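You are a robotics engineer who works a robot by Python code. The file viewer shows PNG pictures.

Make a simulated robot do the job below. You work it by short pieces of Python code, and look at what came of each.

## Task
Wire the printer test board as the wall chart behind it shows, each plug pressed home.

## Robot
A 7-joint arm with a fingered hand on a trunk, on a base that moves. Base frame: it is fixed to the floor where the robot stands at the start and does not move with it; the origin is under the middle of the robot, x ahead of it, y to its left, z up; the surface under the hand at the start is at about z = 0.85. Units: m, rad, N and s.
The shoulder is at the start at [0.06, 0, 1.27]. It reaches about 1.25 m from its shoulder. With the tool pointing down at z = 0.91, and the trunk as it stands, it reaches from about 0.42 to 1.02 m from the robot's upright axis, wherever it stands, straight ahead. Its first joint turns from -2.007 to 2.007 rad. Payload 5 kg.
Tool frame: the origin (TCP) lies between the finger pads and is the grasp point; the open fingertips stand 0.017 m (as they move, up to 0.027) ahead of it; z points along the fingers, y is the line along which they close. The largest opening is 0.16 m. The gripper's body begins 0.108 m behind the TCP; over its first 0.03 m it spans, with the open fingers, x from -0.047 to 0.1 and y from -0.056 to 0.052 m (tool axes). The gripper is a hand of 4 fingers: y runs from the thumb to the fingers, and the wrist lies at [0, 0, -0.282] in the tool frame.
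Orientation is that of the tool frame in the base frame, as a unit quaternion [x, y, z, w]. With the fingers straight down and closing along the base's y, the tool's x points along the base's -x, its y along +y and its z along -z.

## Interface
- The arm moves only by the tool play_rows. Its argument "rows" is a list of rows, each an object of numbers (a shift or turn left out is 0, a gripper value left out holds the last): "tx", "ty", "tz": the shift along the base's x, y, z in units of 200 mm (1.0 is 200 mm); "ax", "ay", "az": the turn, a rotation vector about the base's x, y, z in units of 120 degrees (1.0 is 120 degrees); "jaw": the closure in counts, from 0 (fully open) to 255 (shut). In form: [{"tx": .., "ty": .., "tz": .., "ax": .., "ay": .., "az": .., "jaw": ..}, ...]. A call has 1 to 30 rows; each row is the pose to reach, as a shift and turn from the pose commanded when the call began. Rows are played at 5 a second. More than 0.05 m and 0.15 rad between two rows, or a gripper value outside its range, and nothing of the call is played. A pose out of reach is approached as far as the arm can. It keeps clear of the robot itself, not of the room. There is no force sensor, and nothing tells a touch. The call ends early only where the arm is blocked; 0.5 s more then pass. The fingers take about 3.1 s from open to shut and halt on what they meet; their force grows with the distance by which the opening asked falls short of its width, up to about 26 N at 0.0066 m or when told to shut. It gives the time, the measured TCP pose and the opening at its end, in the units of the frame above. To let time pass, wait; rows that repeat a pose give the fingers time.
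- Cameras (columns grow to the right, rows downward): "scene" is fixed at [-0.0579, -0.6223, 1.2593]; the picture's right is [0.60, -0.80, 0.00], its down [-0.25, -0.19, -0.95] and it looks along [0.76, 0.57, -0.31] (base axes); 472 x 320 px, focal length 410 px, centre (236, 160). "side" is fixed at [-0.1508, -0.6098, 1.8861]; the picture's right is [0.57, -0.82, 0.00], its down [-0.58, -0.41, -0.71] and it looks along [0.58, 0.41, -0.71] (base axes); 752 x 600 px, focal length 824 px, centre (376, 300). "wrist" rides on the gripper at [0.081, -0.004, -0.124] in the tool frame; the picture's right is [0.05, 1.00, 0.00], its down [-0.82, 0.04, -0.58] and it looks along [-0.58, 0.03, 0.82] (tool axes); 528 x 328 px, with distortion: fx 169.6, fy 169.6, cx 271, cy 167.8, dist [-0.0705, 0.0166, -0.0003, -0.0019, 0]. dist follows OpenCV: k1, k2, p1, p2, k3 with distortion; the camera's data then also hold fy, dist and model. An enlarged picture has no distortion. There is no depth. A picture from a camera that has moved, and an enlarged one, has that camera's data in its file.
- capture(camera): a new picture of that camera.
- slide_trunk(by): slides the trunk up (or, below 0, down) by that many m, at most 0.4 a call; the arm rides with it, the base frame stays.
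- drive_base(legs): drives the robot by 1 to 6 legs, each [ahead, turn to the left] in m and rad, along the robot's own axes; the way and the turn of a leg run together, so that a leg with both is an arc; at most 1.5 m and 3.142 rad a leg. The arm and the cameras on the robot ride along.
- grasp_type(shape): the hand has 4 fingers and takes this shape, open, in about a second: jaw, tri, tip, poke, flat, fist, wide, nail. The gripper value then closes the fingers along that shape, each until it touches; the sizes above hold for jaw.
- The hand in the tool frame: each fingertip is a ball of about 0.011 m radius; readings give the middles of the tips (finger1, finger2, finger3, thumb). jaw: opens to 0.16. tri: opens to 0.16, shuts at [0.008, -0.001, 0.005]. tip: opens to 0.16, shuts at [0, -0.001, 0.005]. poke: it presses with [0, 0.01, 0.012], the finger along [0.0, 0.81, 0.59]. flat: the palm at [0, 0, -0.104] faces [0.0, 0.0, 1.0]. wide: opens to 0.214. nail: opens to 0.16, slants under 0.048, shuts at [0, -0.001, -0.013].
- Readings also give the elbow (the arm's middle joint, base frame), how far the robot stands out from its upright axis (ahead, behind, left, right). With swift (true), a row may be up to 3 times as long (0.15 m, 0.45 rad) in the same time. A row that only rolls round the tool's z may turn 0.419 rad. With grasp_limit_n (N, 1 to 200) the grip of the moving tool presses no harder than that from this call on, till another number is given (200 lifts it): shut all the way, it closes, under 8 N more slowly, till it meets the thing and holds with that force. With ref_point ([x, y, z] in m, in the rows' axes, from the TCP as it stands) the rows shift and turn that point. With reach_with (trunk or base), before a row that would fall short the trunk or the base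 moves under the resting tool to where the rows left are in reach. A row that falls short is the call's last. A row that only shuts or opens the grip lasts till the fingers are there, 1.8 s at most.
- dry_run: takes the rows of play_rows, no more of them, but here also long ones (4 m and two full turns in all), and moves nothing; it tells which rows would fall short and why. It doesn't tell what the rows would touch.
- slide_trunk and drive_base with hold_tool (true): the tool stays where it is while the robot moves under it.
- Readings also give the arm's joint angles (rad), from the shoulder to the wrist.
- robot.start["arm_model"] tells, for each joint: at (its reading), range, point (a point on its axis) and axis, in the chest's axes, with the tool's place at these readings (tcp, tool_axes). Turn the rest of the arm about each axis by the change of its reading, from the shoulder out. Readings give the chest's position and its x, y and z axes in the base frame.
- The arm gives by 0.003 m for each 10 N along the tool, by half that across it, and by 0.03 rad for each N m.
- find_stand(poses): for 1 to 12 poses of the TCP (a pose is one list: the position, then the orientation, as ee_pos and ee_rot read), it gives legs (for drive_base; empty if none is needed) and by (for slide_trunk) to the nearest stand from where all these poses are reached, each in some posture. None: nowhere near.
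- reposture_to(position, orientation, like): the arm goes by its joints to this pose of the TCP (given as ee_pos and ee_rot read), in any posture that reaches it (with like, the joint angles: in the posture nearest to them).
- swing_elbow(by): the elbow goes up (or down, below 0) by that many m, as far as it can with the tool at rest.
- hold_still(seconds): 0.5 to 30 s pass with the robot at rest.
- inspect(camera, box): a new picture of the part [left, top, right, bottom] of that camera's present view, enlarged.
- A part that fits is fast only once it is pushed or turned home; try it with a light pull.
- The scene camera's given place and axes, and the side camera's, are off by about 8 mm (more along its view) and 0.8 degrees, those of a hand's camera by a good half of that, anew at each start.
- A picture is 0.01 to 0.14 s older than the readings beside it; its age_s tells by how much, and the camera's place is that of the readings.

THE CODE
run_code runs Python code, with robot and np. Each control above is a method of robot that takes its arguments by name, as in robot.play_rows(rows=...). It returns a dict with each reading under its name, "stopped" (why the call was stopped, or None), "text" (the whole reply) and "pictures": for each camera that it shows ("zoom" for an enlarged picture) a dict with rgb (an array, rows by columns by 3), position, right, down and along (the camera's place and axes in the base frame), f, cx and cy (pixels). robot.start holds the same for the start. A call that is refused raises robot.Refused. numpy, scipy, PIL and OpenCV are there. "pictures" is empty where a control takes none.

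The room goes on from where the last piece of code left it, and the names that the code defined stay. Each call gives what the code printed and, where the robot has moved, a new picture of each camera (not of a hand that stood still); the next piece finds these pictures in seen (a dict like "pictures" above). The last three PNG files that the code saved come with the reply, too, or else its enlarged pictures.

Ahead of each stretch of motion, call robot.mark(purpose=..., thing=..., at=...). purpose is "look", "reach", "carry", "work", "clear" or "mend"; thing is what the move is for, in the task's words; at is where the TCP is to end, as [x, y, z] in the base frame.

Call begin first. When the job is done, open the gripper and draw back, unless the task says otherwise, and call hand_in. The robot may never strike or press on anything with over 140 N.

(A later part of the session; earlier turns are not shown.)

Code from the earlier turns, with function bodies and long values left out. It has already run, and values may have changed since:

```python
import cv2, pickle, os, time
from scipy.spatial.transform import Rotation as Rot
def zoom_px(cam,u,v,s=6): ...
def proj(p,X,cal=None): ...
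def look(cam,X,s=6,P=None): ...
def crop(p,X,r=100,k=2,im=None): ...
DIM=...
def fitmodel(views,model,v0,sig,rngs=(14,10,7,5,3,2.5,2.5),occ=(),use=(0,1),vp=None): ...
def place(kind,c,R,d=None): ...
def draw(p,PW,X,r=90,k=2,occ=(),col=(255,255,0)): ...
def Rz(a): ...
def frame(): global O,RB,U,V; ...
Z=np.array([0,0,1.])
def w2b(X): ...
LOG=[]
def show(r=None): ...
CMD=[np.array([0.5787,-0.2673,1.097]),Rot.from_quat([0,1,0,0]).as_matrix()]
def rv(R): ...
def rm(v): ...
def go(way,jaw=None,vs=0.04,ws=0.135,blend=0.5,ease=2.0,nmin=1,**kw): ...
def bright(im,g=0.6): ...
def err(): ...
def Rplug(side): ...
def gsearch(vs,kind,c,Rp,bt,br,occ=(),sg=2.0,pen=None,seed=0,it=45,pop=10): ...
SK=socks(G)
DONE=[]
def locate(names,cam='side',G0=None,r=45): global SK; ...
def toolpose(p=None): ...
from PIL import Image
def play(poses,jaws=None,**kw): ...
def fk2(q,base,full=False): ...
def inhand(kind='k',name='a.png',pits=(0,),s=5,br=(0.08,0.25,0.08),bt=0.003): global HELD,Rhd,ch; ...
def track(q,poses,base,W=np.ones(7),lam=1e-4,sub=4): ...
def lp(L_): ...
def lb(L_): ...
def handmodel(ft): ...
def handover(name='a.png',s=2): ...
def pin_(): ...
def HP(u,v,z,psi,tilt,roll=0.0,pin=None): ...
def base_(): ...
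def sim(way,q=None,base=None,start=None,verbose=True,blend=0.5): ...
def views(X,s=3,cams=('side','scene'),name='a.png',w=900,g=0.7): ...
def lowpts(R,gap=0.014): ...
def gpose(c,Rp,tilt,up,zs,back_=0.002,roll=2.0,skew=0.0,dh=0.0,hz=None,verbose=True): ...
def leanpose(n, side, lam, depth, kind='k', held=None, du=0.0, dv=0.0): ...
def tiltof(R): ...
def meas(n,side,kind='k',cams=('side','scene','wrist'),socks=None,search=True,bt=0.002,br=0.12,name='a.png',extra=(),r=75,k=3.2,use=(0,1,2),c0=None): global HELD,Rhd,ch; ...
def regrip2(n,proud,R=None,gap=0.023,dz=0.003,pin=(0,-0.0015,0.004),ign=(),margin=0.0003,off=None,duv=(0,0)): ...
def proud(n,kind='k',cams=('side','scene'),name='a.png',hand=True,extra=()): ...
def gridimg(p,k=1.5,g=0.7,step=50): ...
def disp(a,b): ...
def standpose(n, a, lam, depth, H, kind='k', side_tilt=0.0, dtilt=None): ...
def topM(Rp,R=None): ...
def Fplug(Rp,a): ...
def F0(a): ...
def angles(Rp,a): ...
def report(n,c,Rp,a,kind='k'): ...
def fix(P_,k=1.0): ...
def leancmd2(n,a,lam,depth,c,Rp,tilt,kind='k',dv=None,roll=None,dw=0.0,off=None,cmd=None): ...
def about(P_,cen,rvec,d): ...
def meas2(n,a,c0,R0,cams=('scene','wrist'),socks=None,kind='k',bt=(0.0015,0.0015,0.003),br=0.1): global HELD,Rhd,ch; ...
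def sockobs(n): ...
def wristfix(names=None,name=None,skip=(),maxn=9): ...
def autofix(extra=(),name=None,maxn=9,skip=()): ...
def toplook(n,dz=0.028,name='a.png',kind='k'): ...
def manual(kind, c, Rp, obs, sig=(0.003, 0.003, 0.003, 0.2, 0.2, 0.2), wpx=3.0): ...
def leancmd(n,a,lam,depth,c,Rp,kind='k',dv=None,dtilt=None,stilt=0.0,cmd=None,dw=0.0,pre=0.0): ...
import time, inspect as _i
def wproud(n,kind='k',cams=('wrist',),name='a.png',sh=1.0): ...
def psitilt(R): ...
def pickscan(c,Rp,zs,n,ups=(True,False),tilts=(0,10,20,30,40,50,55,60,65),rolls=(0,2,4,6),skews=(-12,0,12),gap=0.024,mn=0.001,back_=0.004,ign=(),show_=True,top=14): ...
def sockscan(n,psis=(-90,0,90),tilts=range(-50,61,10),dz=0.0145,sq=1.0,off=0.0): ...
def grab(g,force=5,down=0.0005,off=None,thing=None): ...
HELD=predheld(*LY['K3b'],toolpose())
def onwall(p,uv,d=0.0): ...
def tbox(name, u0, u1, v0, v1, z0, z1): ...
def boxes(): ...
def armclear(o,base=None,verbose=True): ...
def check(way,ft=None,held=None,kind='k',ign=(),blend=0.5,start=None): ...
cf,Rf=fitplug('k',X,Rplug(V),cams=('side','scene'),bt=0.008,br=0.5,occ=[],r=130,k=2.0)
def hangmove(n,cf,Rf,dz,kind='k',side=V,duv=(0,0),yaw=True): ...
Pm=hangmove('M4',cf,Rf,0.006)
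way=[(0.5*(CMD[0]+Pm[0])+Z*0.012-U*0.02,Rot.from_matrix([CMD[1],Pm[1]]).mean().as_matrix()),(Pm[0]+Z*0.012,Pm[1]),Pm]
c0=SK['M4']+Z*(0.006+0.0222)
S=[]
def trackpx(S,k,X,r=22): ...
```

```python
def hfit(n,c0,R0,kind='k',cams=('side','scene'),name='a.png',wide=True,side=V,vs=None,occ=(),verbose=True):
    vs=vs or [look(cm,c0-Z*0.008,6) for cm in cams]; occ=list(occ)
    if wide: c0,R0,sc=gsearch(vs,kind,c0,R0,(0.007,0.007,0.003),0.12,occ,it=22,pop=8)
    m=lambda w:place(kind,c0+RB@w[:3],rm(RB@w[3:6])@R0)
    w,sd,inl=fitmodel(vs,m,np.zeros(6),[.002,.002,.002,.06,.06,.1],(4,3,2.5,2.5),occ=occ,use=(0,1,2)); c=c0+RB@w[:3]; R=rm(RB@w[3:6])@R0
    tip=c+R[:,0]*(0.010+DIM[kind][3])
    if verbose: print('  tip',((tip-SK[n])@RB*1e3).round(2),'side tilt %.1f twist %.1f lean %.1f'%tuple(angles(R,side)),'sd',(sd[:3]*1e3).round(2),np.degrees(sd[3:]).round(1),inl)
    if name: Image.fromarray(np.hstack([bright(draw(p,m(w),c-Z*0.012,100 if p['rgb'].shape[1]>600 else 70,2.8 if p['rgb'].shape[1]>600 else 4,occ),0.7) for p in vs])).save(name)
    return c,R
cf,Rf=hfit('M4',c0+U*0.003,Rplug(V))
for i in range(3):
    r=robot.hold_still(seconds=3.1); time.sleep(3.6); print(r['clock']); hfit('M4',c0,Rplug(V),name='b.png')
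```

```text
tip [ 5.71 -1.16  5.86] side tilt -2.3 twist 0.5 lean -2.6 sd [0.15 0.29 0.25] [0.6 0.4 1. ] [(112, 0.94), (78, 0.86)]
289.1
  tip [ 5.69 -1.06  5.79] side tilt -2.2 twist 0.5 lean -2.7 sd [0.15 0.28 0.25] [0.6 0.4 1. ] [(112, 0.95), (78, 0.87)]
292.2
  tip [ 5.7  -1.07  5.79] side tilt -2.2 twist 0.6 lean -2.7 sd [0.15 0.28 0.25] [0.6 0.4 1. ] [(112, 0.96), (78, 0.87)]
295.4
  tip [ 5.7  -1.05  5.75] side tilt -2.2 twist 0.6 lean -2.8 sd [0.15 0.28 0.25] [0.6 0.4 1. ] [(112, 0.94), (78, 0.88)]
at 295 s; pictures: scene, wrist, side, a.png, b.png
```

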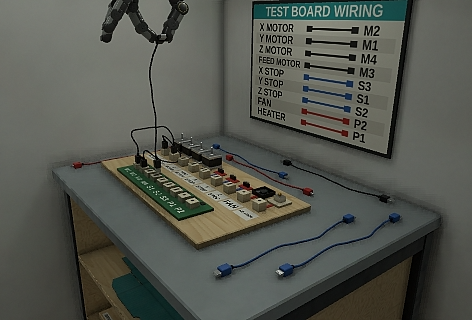

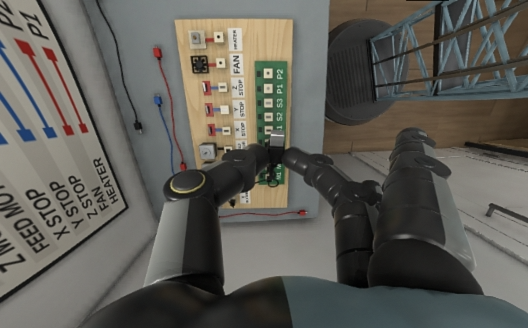

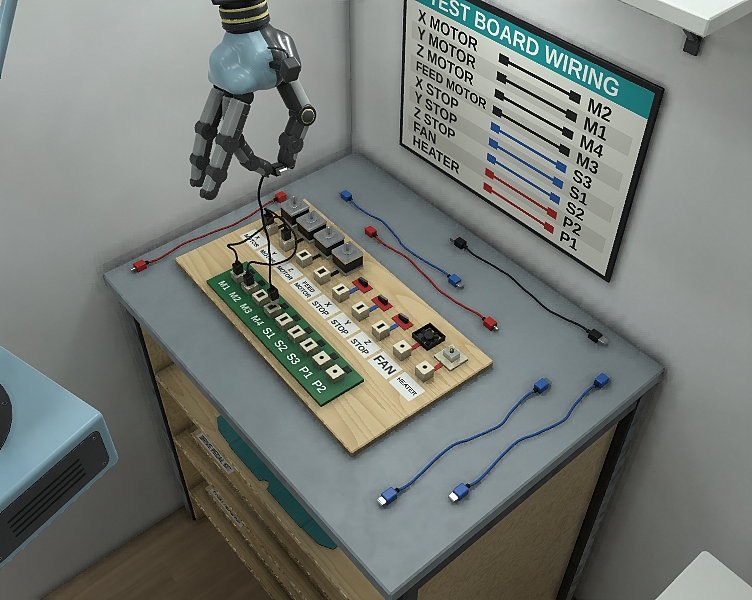

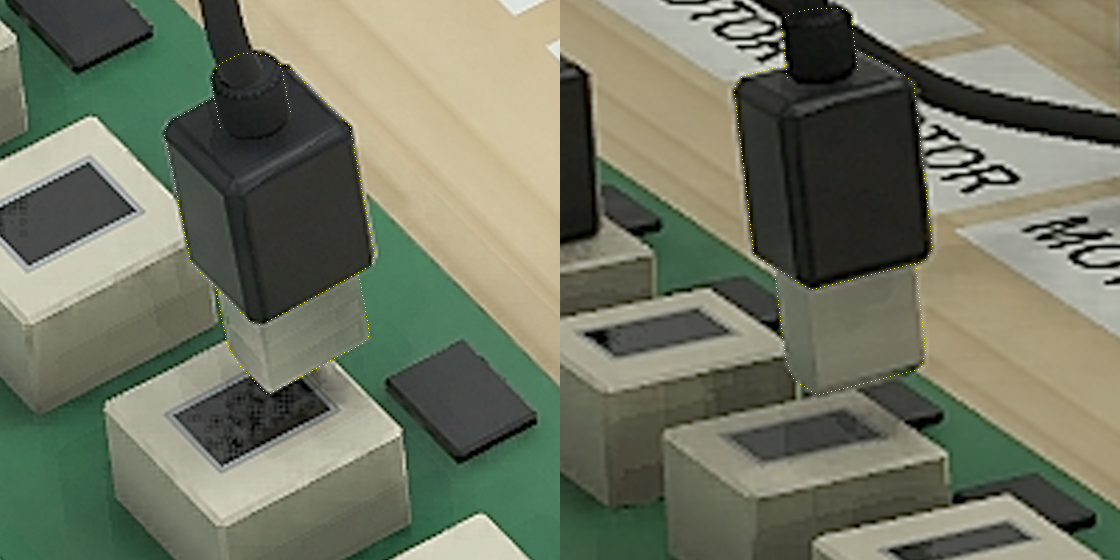

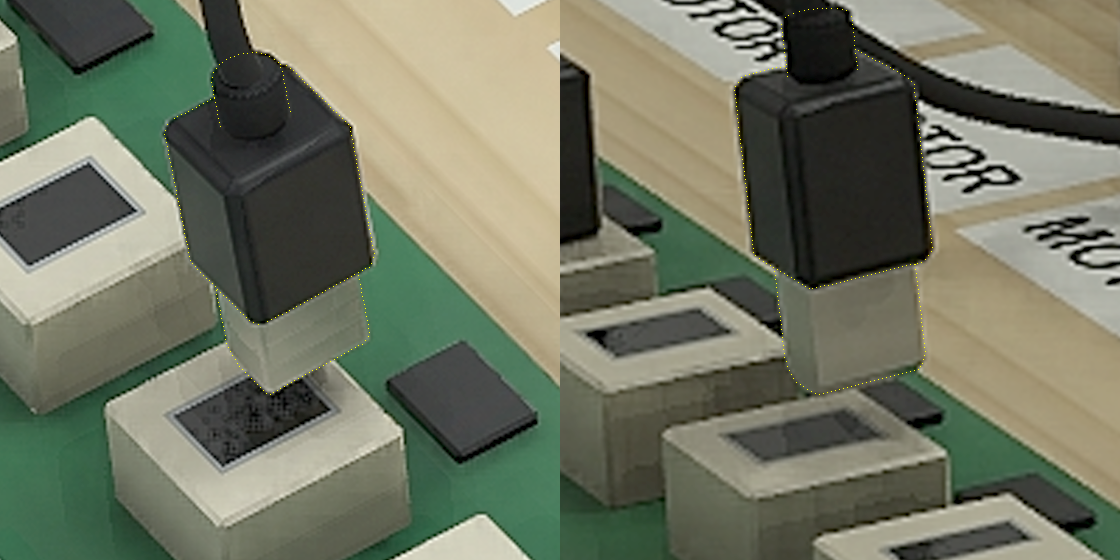

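```python
SK0={k:v.copy() for k,v in SK.items()}
locate(['M3','S1','S2','S3','P1','P2','ZM','FM','XS','YS','ZS','FAN','HEAT'])
print({k:((SK[k]-SK0[k])@RB*1e3).round(2)[:2].tolist() for k in('M1','M4','P2','XM','HEAT')})
for n in DONE: proud(n,name=None,hand=False)
cf,Rf=hfit('M4',cf,Rf,wide=False,name=None)
```

```text
board: from home (mm) [-1.5 -3.1] turn 0.57 moved [0.02 0.03] {'M3': 0.0, 'S1': 0.0, 'S2': 0.0, 'S3': 0.0, 'P1': 0.0, 'P2': 0.0, 'ZM': 0.0, 'FM': 0.0, 'XS': 0.0, 'YS': 0.0, 'ZS': 0.0, 'FAN': 0.0, 'HEAT': 0.0}
{'M1': [0.01, 0.03], 'M4': [0.01, 0.03], 'P2': [0.01, 0.03], 'XM': [0.0, 0.03], 'HEAT': [0.02, 0.03]}
  M2 proud -0.2 mm off [-0.4  0. ] [-0.3 -0.7  0.3] [(77, 0.81), (54, 0.87)] all [(np.float64(-0.2), 109), (np.float64(-0.2), 109), (np.float64(4.8), 46), (np.float64(5.4), 45)]
  XM proud 0.7 mm off [-0.6  0.4] [-0.6 -1.1 -0.1] [(71, 0.66), (44, 0.77)] all [(np.float64(0.7), 80), (np.float64(0.7), 80), (np.float64(4.6), 33), (np.float64(6.6), 29)]
  M1 proud -0.3 mm off [-0.1 -0. ] [-0.1 -0.3  0.3] [(76, 0.97), (52, 0.81)] all [(np.float64(-0.3), 115), (np.float64(-0.3), 115), (np.float64(-0.2), 115), (np.float64(7.2), 39)]
  YM proud 0.1 mm off [ 0.2 -0.1] [-0.1 -0.1  0.4] [(73, 0.95), (48, 0.81)] all [(np.float64(0.1), 108), (np.float64(0.2), 108), (np.float64(3.5), 57), (np.float64(7.5), 45)]
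  tip [ 5.73 -1.09  5.78] side tilt -2.4 twist 0.5 lean -2.7 sd [0.15 0.29 0.25] [0.6 0.4 1. ] [(112, 0.96), (78, 0.88)]
at 295 s; pictures: 1222_zoom.png, 1223_zoom.png, 1224_zoom.png
```

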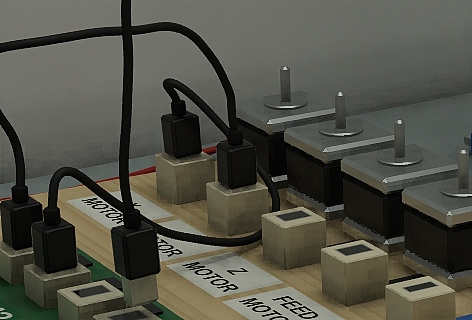

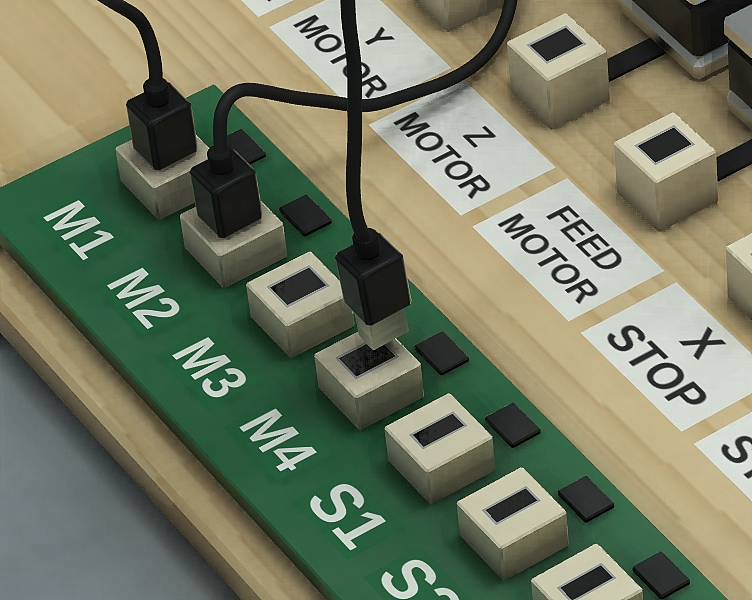

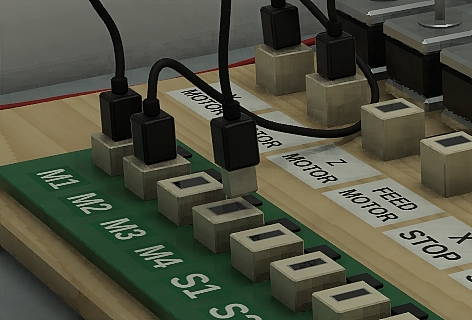

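```python
def settle(t=2.6):
    time.sleep(3.6)
def hstep(n,d,rows=6,kind='k',side=V,name='a.png',dyaw=0.0):
    global cf,Rf
    d=RB@np.array(d)*1e-3; p0,R0=CMD[0].copy(),CMD[1].copy(); tip=cf+Rf[:,0]*0.022
    fs=[(1-np.cos(np.pi*(i+1)/rows))/2 for i in range(rows)]
    play([about((p0,R0),tip,Z*np.radians(dyaw)*f,d*f) for f in fs]); settle()
    cf,Rf=hfit(n,cf+d,Rz(np.radians(dyaw))@Rf,kind,name=name,side=side)
hstep('M4',(-5.55,1.1,-3.3))
```

```text
tip [1.43 1.67 2.62] side tilt -3.0 twist 1.1 lean -2.6 sd [0.15 0.28 0.25] [0.6 0.4 1. ] [(113, 0.89), (78, 0.94)]
at 297 s; pictures: scene, wrist, side, a.png
```

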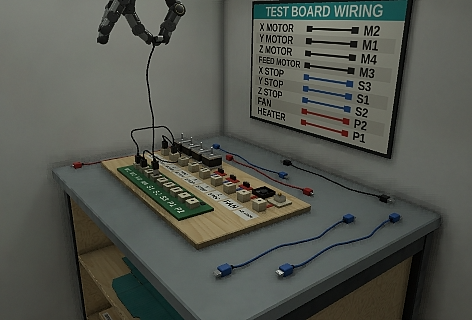

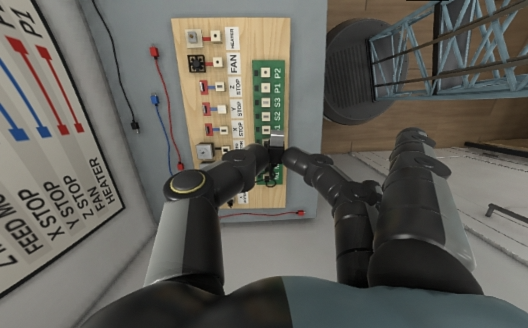

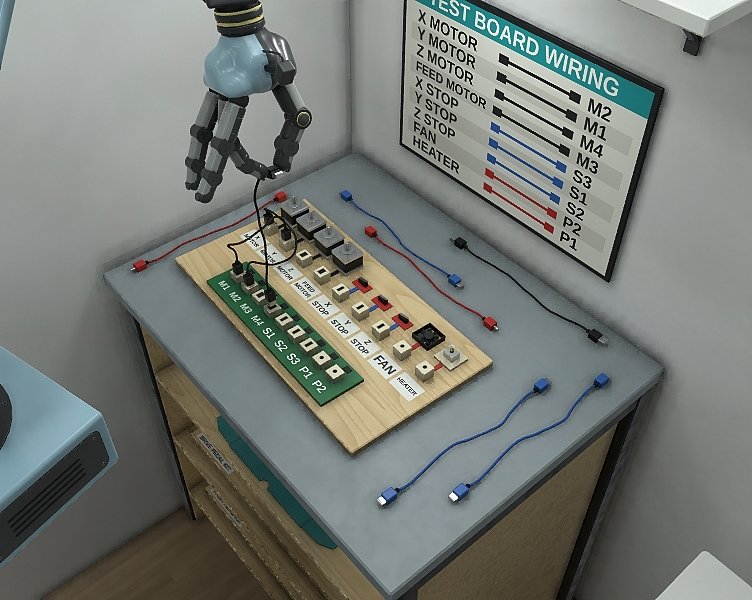

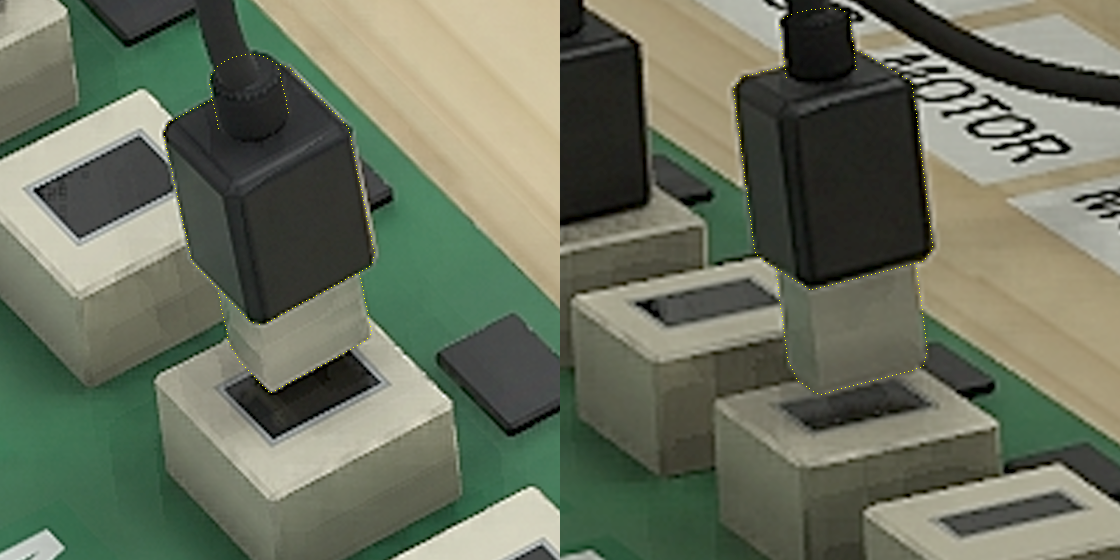

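```python
err(); hstep('M4',(-1.25,-1.6,-1.3),rows=4,dyaw=0); err()
```

```text
cam-derived - cmd (mm, board axes) [-0.12  2.17  0.26] deg [-0.1  -0.19  0.32]  ee-cmd [ 2.68 -0.66 -0.19] [-0.28 -0.21  0.33]
  tip [-0.81  2.06  1.45] side tilt -2.8 twist 1.6 lean -2.0 sd [0.15 0.29 0.25] [0.6 0.4 1. ] [(113, 0.9), (78, 0.97)]
 cam-derived - cmd (mm, board axes) [1.45 2.43 0.11] deg [-0.15 -0.26  0.36]  ee-cmd [1.73 1.62 1.81] [-0.27 -0.22  0.27]
at 299 s; pictures: scene, wrist, side, a.png
```

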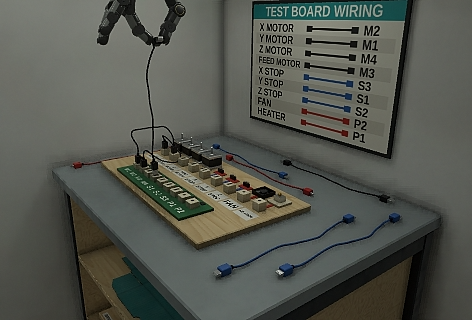

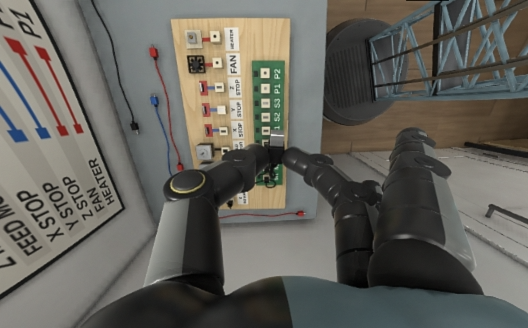

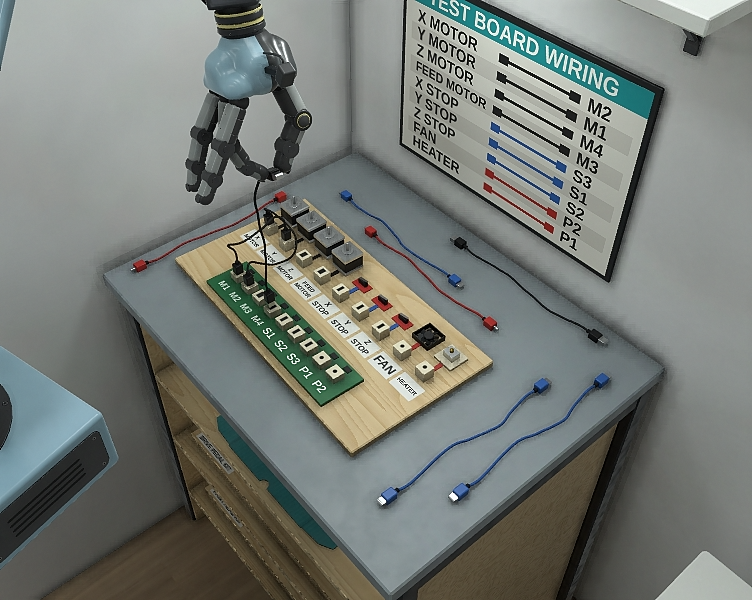

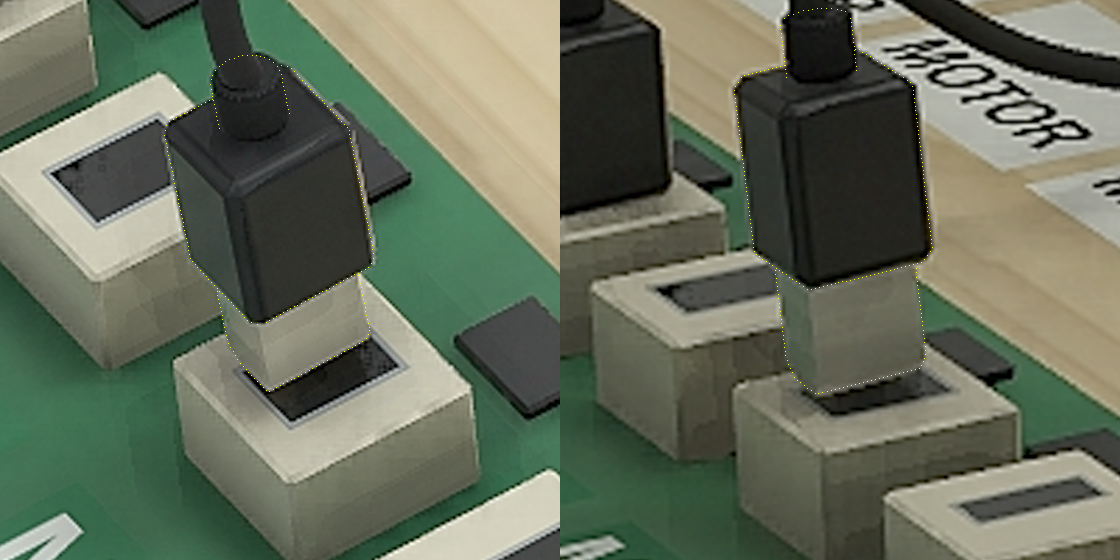

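```python
def settle(t=3.0): robot.hold_still(seconds=t)
settle(); cf,Rf=hfit('M4',cf,Rf,name=None); settle(1.3); cf,Rf=hfit('M4',cf,Rf,name=None,wide=False)
```

```text
tip [-0.84  2.08  1.43] side tilt -2.8 twist 1.7 lean -1.9 sd [0.15 0.29 0.25] [0.6 0.4 1. ] [(113, 0.9), (78, 0.97)]
  tip [-0.85  2.08  1.42] side tilt -2.7 twist 1.7 lean -2.0 sd [0.15 0.28 0.25] [0.6 0.4 1. ] [(113, 0.89), (78, 0.96)]
at 303 s; pictures: scene, wrist, side, 1237_zoom.png, 1239_zoom.png, 1240_zoom.png
```

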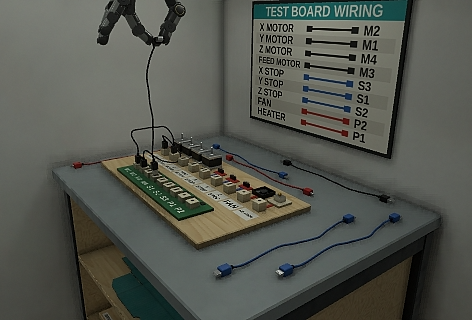

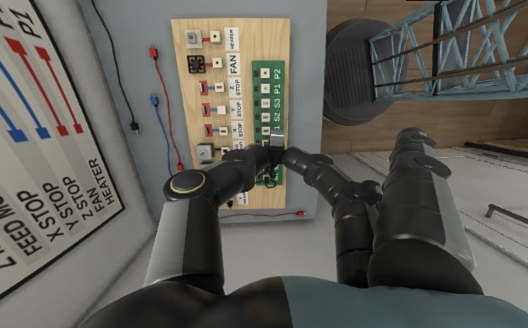

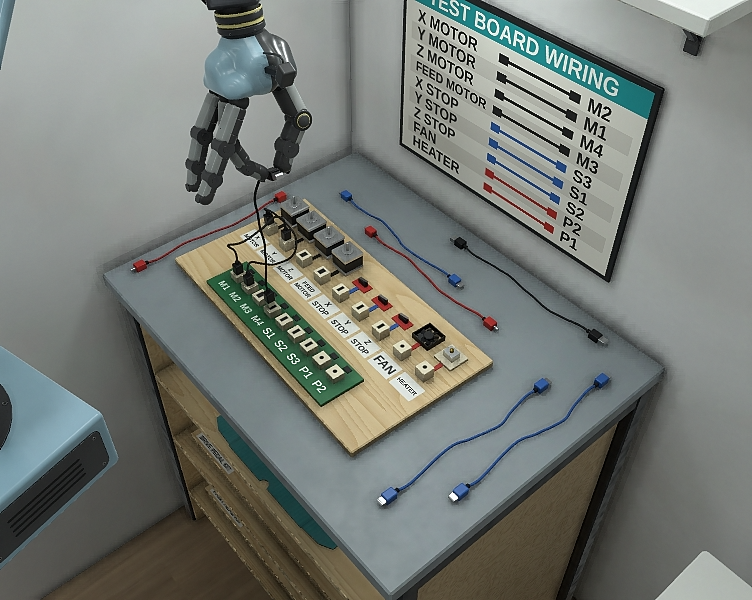

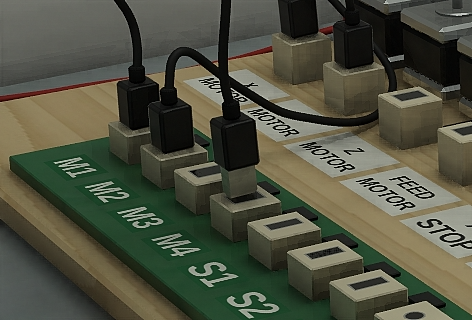

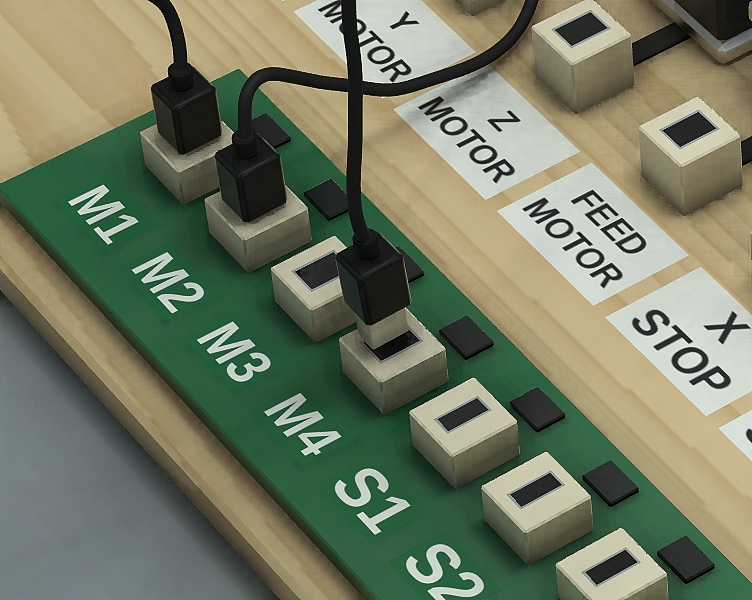

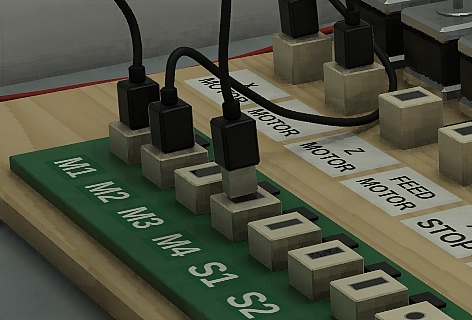

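```python
def hpath(n,ds,kind='k',side=V,name='a.png',dyaw=0.0,guess=None,t=0):
    global cf,Rf
    p0,R0=CMD[0].copy(),CMD[1].copy(); tip=cf+Rf[:,0]*0.022
    play([about((p0,R0),tip,Z*np.radians(dyaw)*min(1,(i+1)/3),RB@np.array(d)*1e-3) for i,d in enumerate(ds)]); time.sleep(3.6)
    g_=RB@np.array(ds[-1] if guess is None else guess)*1e-3
    cf,Rf=hfit(n,cf+g_,Rz(np.radians(dyaw))@Rf,kind,name=name,side=side)
robot.mark(purpose='carry',thing='hanging black plug into M4',at=(CMD[0]-Z*0.012).tolist())
hpath('M4',[(0.3,-0.5,0),(0.8,-1.4,0),(1.1,-2.0,0),(1.1,-2.0,-0.3),(1.1,-2.0,-0.9),(1.1,-2.0,-2),(1.1,-2.0,-3.2),(1.1,-2.0,-4)],dyaw=-1.0,guess=(1.1,-2,-2.5))
```

```text
tip [-1.85  1.56  0.39] side tilt 0.6 twist 2.7 lean -3.6 sd [0.15 0.29 0.26] [0.6 0.4 1.1] [(113, 0.91), (80, 0.94)]
at 305 s; pictures: scene, wrist, side, a.png
```

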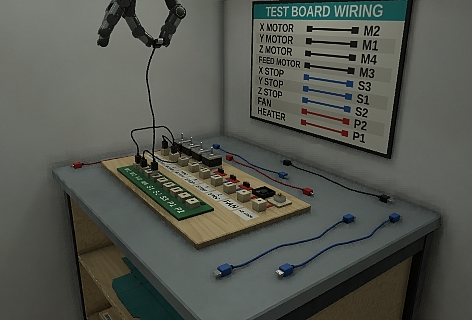

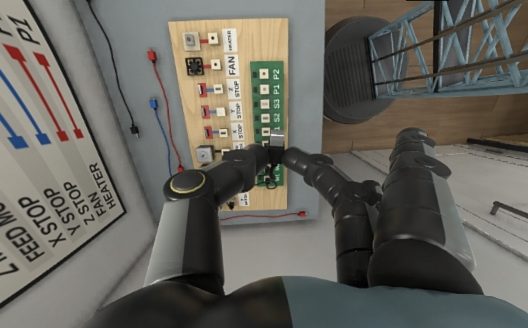

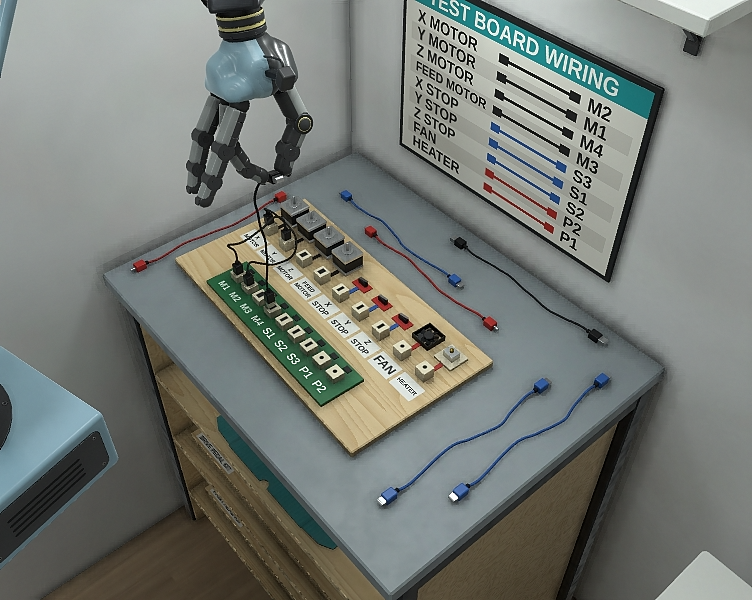

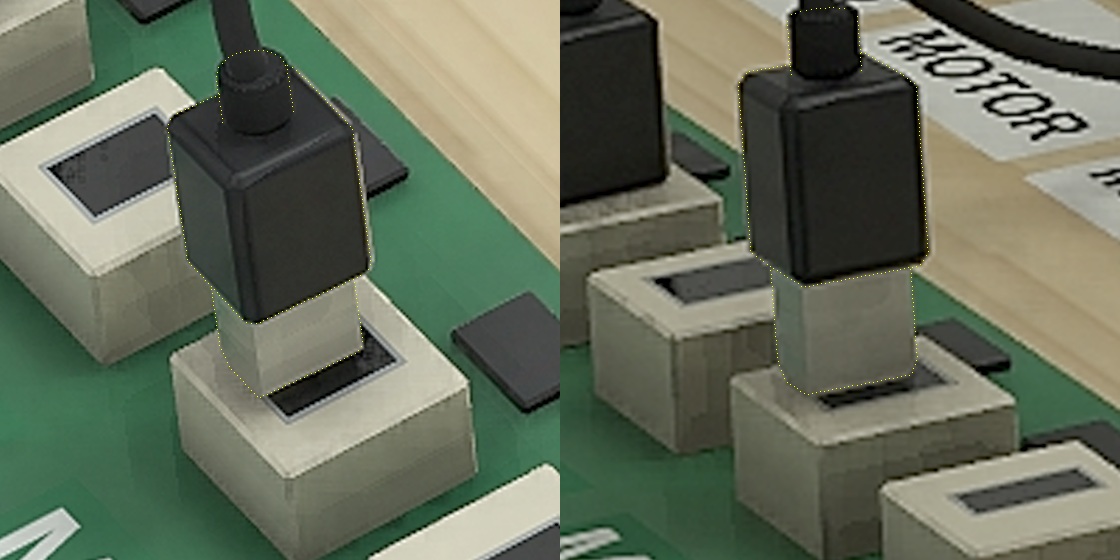

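```python
for L in LOG[-4:]:
    p,R=fk2(L['joint angles'],base_()); pc,Rc=toolpose(L['wr']); c_=L['cmd']; o_=SK['M4']+Z*0.33-V*0.06
    print('cmd',((c_[0]-o_)@RB*1e3).round(1),'fk',((p-o_)@RB*1e3).round(1),'cam',((pc-o_)@RB*1e3).round(1),'ee',((np.array(L['ee_pos'])-o_)@RB*1e3).round(1),np.round(psitilt(R),2),np.round(psitilt(c_[1]),2))
Hn=(HELD[0].copy(),HELD[1].copy()); inhand(br=(0.1,0.25,0.1)); print((HELD[0]-Hn[0])*1e3,np.degrees(rv(HELD[1]@Hn[1].T)))
```

```text
cmd [-3.3 -0.2  3.4] fk [-0.1 -0.1  4.1] cam [-0.6  1.3  3.7] ee [-0.   0.9  3.8] [-93.59  14.16   0.73] [-93.82  14.     1.  ]
cmd [-8.9  0.9  0.1] fk [-6.2  1.3  1.1] cam [-9.   3.   0.4] ee [-6.2  0.2 -0.1] [-93.52  14.12   0.8 ] [-93.82  14.     1.  ]
cmd [-10.1  -0.7  -1.2] fk [-7.9 -0.6 -0.4] cam [-8.7  1.7 -1.1] ee [-8.4  0.9  0.6] [-93.53  14.2    0.76] [-93.82  14.     1.  ]
cmd [-10.1  -2.6  -5.2] fk [-8.3 -2.5 -4.2] cam [-9.7 -1.3 -4.9] ee [-8.3 -1.9 -4.5] [-94.76  14.2    0.81] [-94.82  14.     1.  ]
uvz [-0.0102 -0.0309  1.1984] yaw(board),pitch,roll [-94.4 -21.1  -1.1] low 1.1889 wcam [ 0. -0.  0.] sd [0.08 0.26 0.84] [0.7 1.  0.3] [(153, 0.73)] 1s
  finger, thumb in plug frame [ -1.7 -16.7   7.2] [-1.2 17.6  9.6]
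  score 0.58 thetap -7.0
[0.7184 0.1887 0.2966] [-1.2696  8.2706 -0.6571]
at 305 s; pictures: a.png
```

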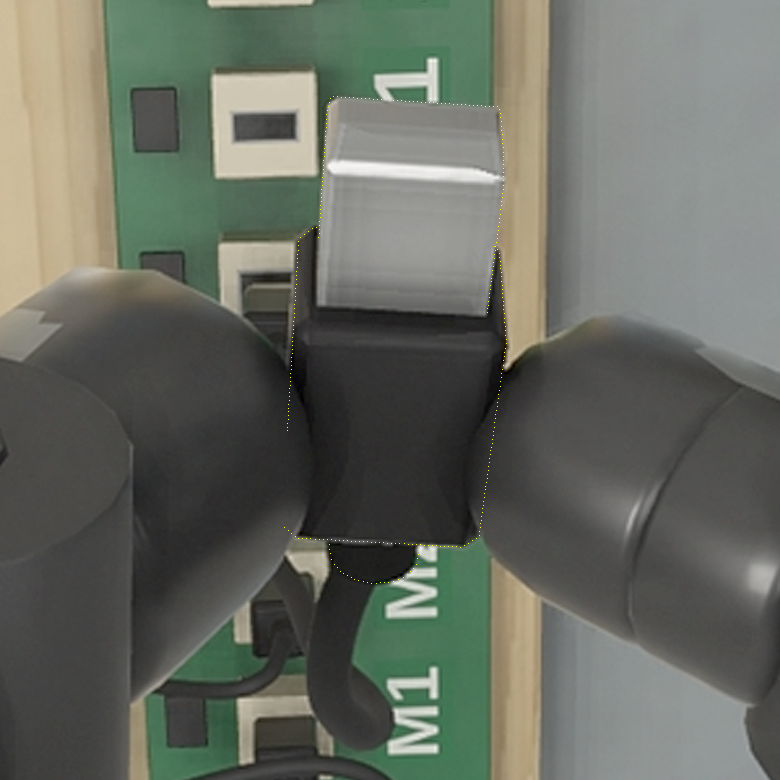

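```python
dvec=np.array([0.72,-0.69,0]); hpath('M4',[dvec*s for s in (1,2.5,4,5.5,7,8.2,9)],dyaw=2.6,guess=(1.8,-1.5,-1.5))
```

```text
tip [-1.82  1.49  0.29] side tilt 1.7 twist 2.7 lean -2.4 sd [0.15 0.28 0.24] [0.6 0.4 1.1] [(111, 0.93), (80, 0.96)]
at 307 s; pictures: scene, wrist, side, a.png
```

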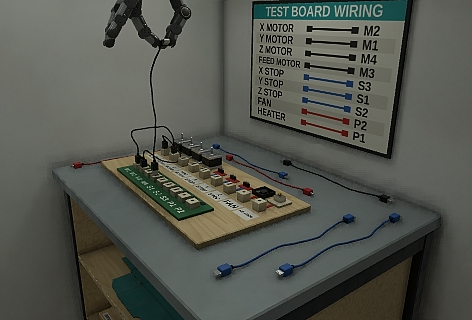

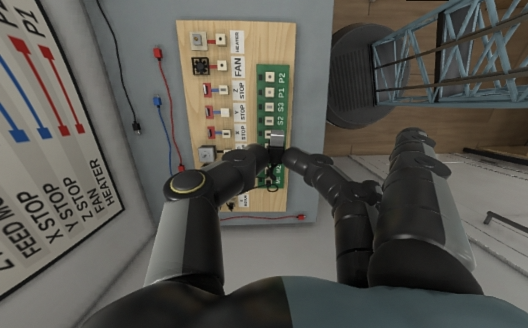

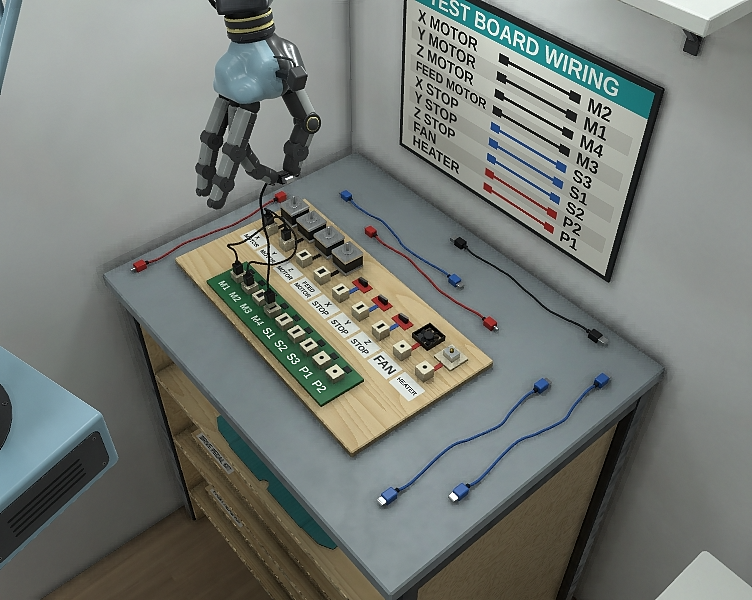

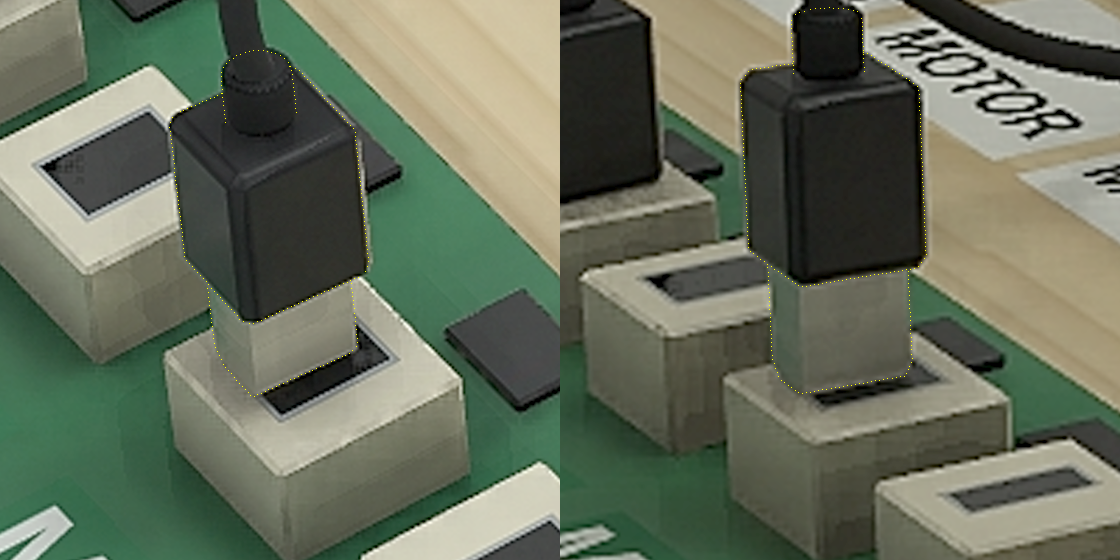

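```python
hpath('M4',[(0.5*s,-0.3*s,0.32*s) for s in (1,2,3,4,5,6)],dyaw=0.5,guess=(1.5,-1.0,0))
```

```text
tip [-1.88  1.28  0.42] side tilt 0.5 twist 2.2 lean 0.5 sd [0.14 0.27 0.23] [0.6 0.4 1.1] [(111, 0.92), (78, 0.95)]
at 309 s; pictures: scene, wrist, side, a.png
```

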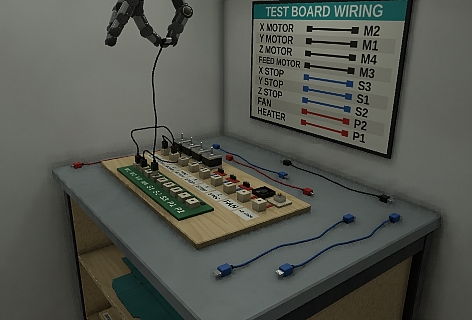

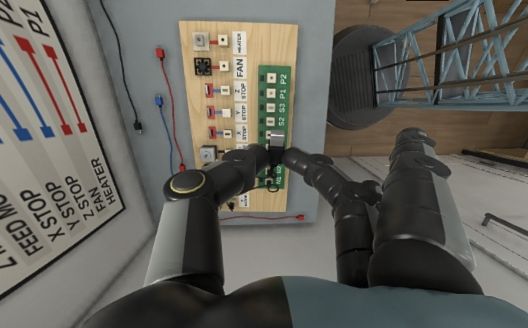

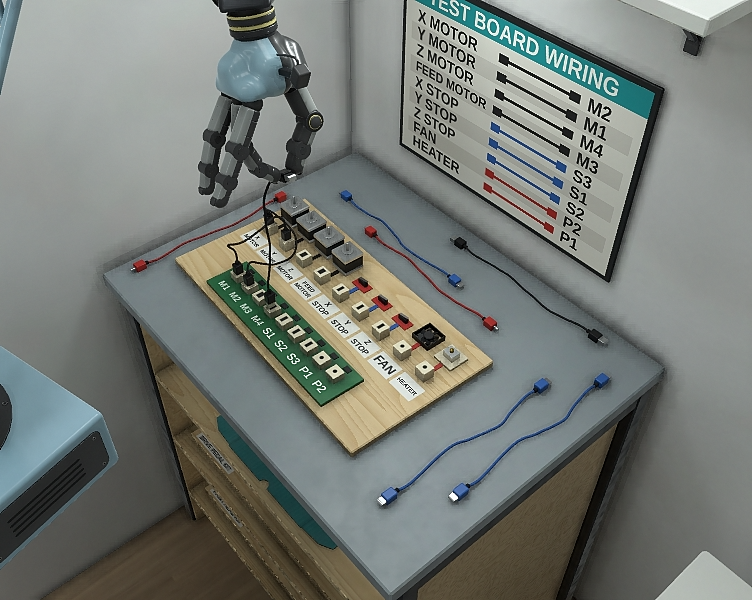

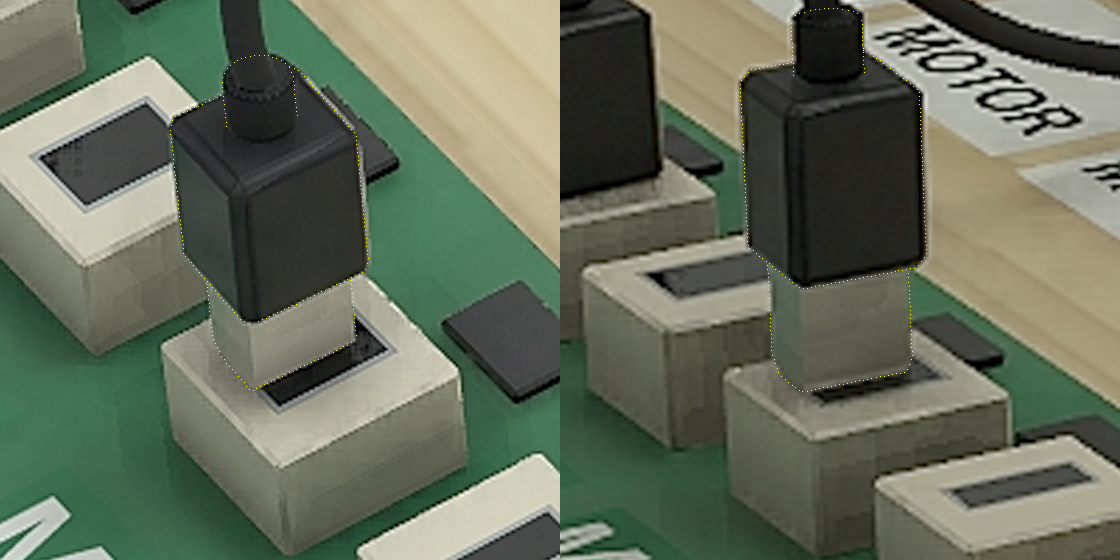

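```python
hpath('M4',[(-0.7,1.6,0),(-1.6,3.6,0.2),(-2.2,5,0.6),(-2.2,5,1.3),(-2.2,5,2.0),(-2.2,5,2.4)],guess=(1.5,-1.0,1))
```

```text
tip [-1.14 -0.75  1.16] side tilt -1.1 twist -2.2 lean -1.1 sd [0.14 0.27 0.24] [0.6 0.4 1.1] [(112, 0.91), (79, 0.96)]
at 310 s; pictures: scene, wrist, side, a.png
```

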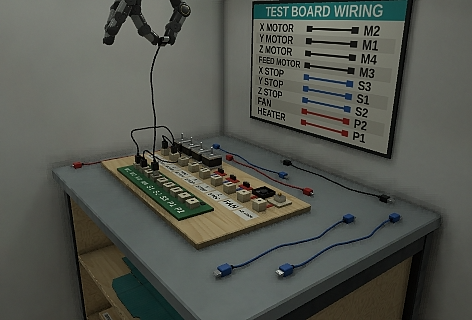

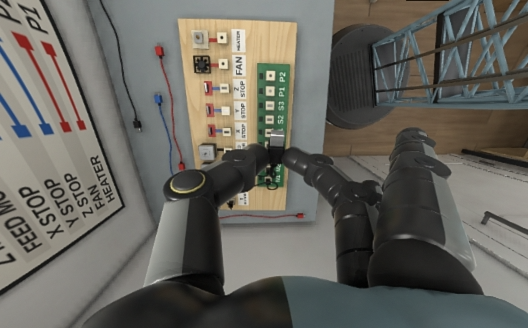

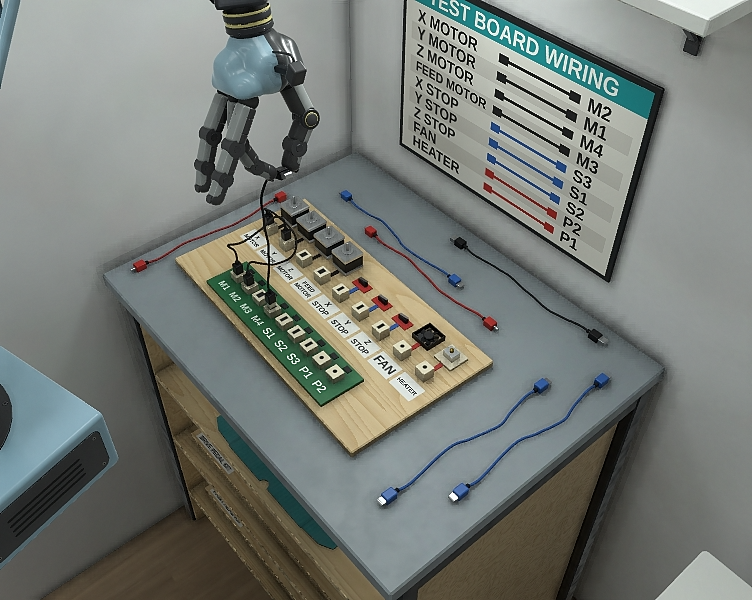

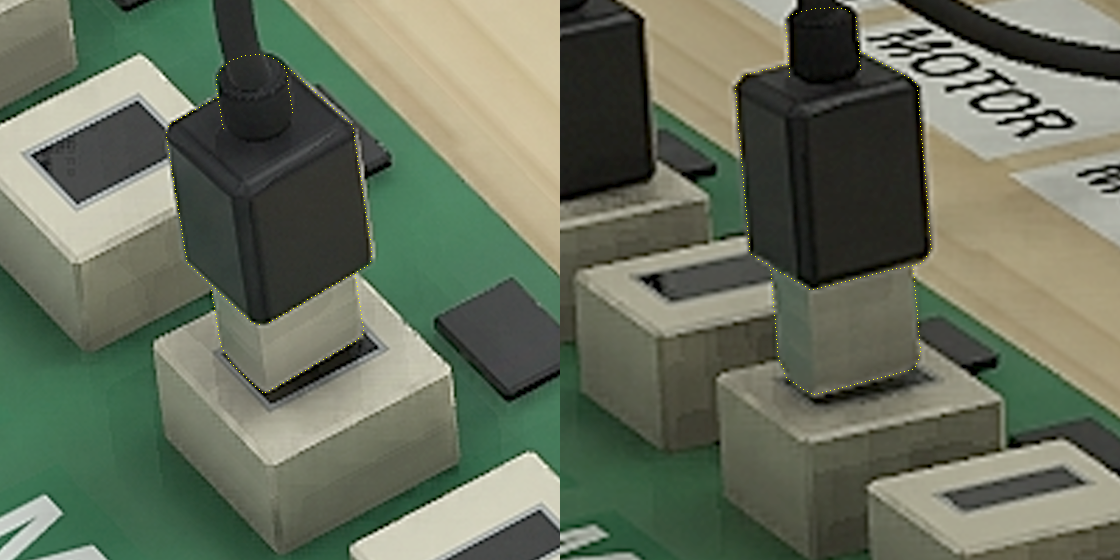

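```python
hpath('M4',[(0.3,0,0),(0.7,0,-0.1),(1.05,0,-0.2),(1.15,0,-0.3)],name='a.png')
```

```text
tip [-1.02 -1.04  1.18] side tilt -1.3 twist -2.1 lean -1.1 sd [0.14 0.27 0.24] [0.6 0.4 1.1] [(112, 0.95), (79, 0.95)]
at 312 s; pictures: scene, wrist, side, a.png
```

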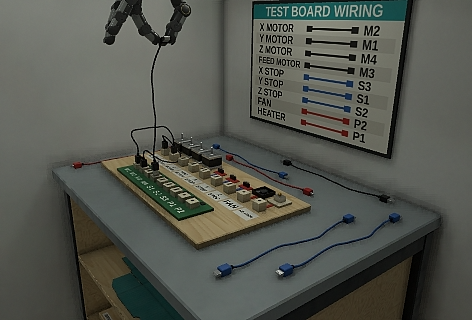

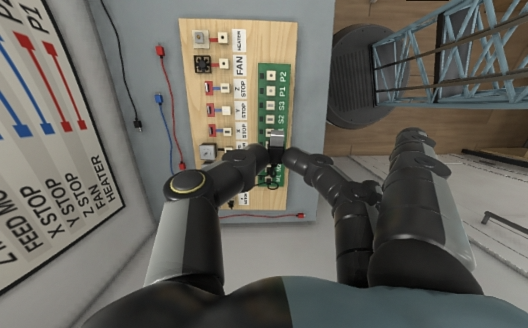

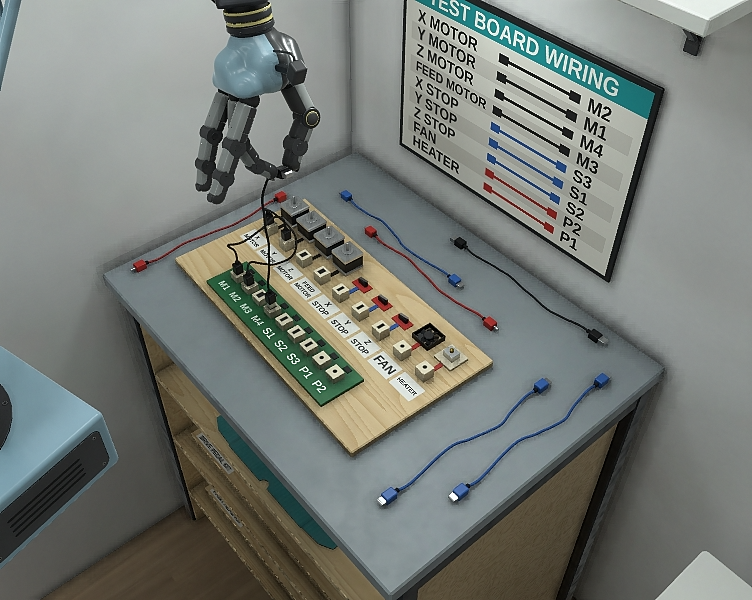

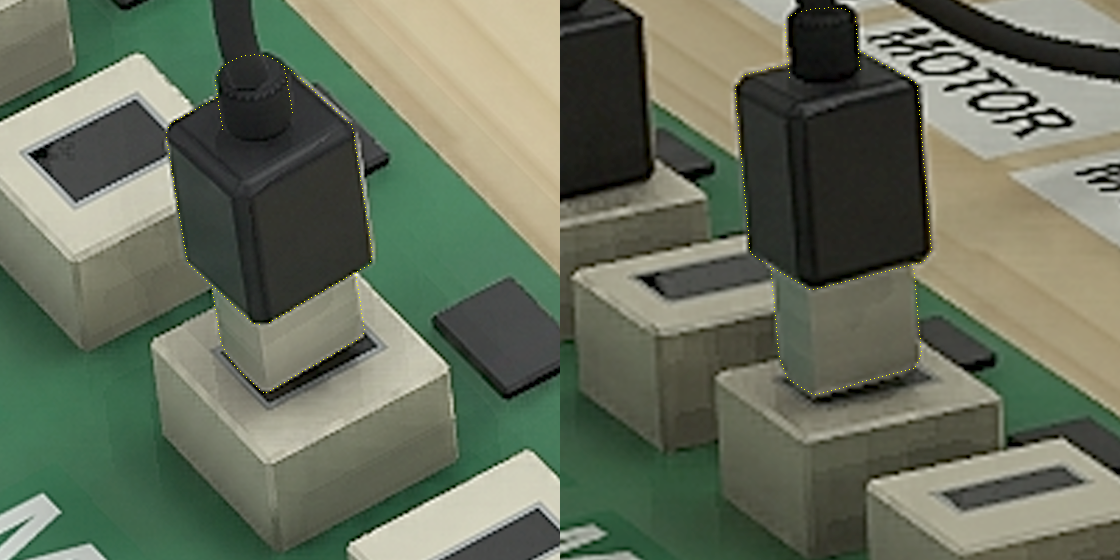

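```python
hpath('M4',[(0.3,0.2,0),(0.7,0.5,-0.1),(1.05,0.7,-0.3),(1.15,0.8,-0.4)],name='a.png')
```

```text
tip [ 0.24 -1.88  0.71] side tilt -0.8 twist -2.6 lean -1.2 sd [0.13 0.25 0.22] [0.5 0.4 1.1] [(111, 0.95), (79, 0.95)]
at 313 s; pictures: scene, wrist, side, a.png
```

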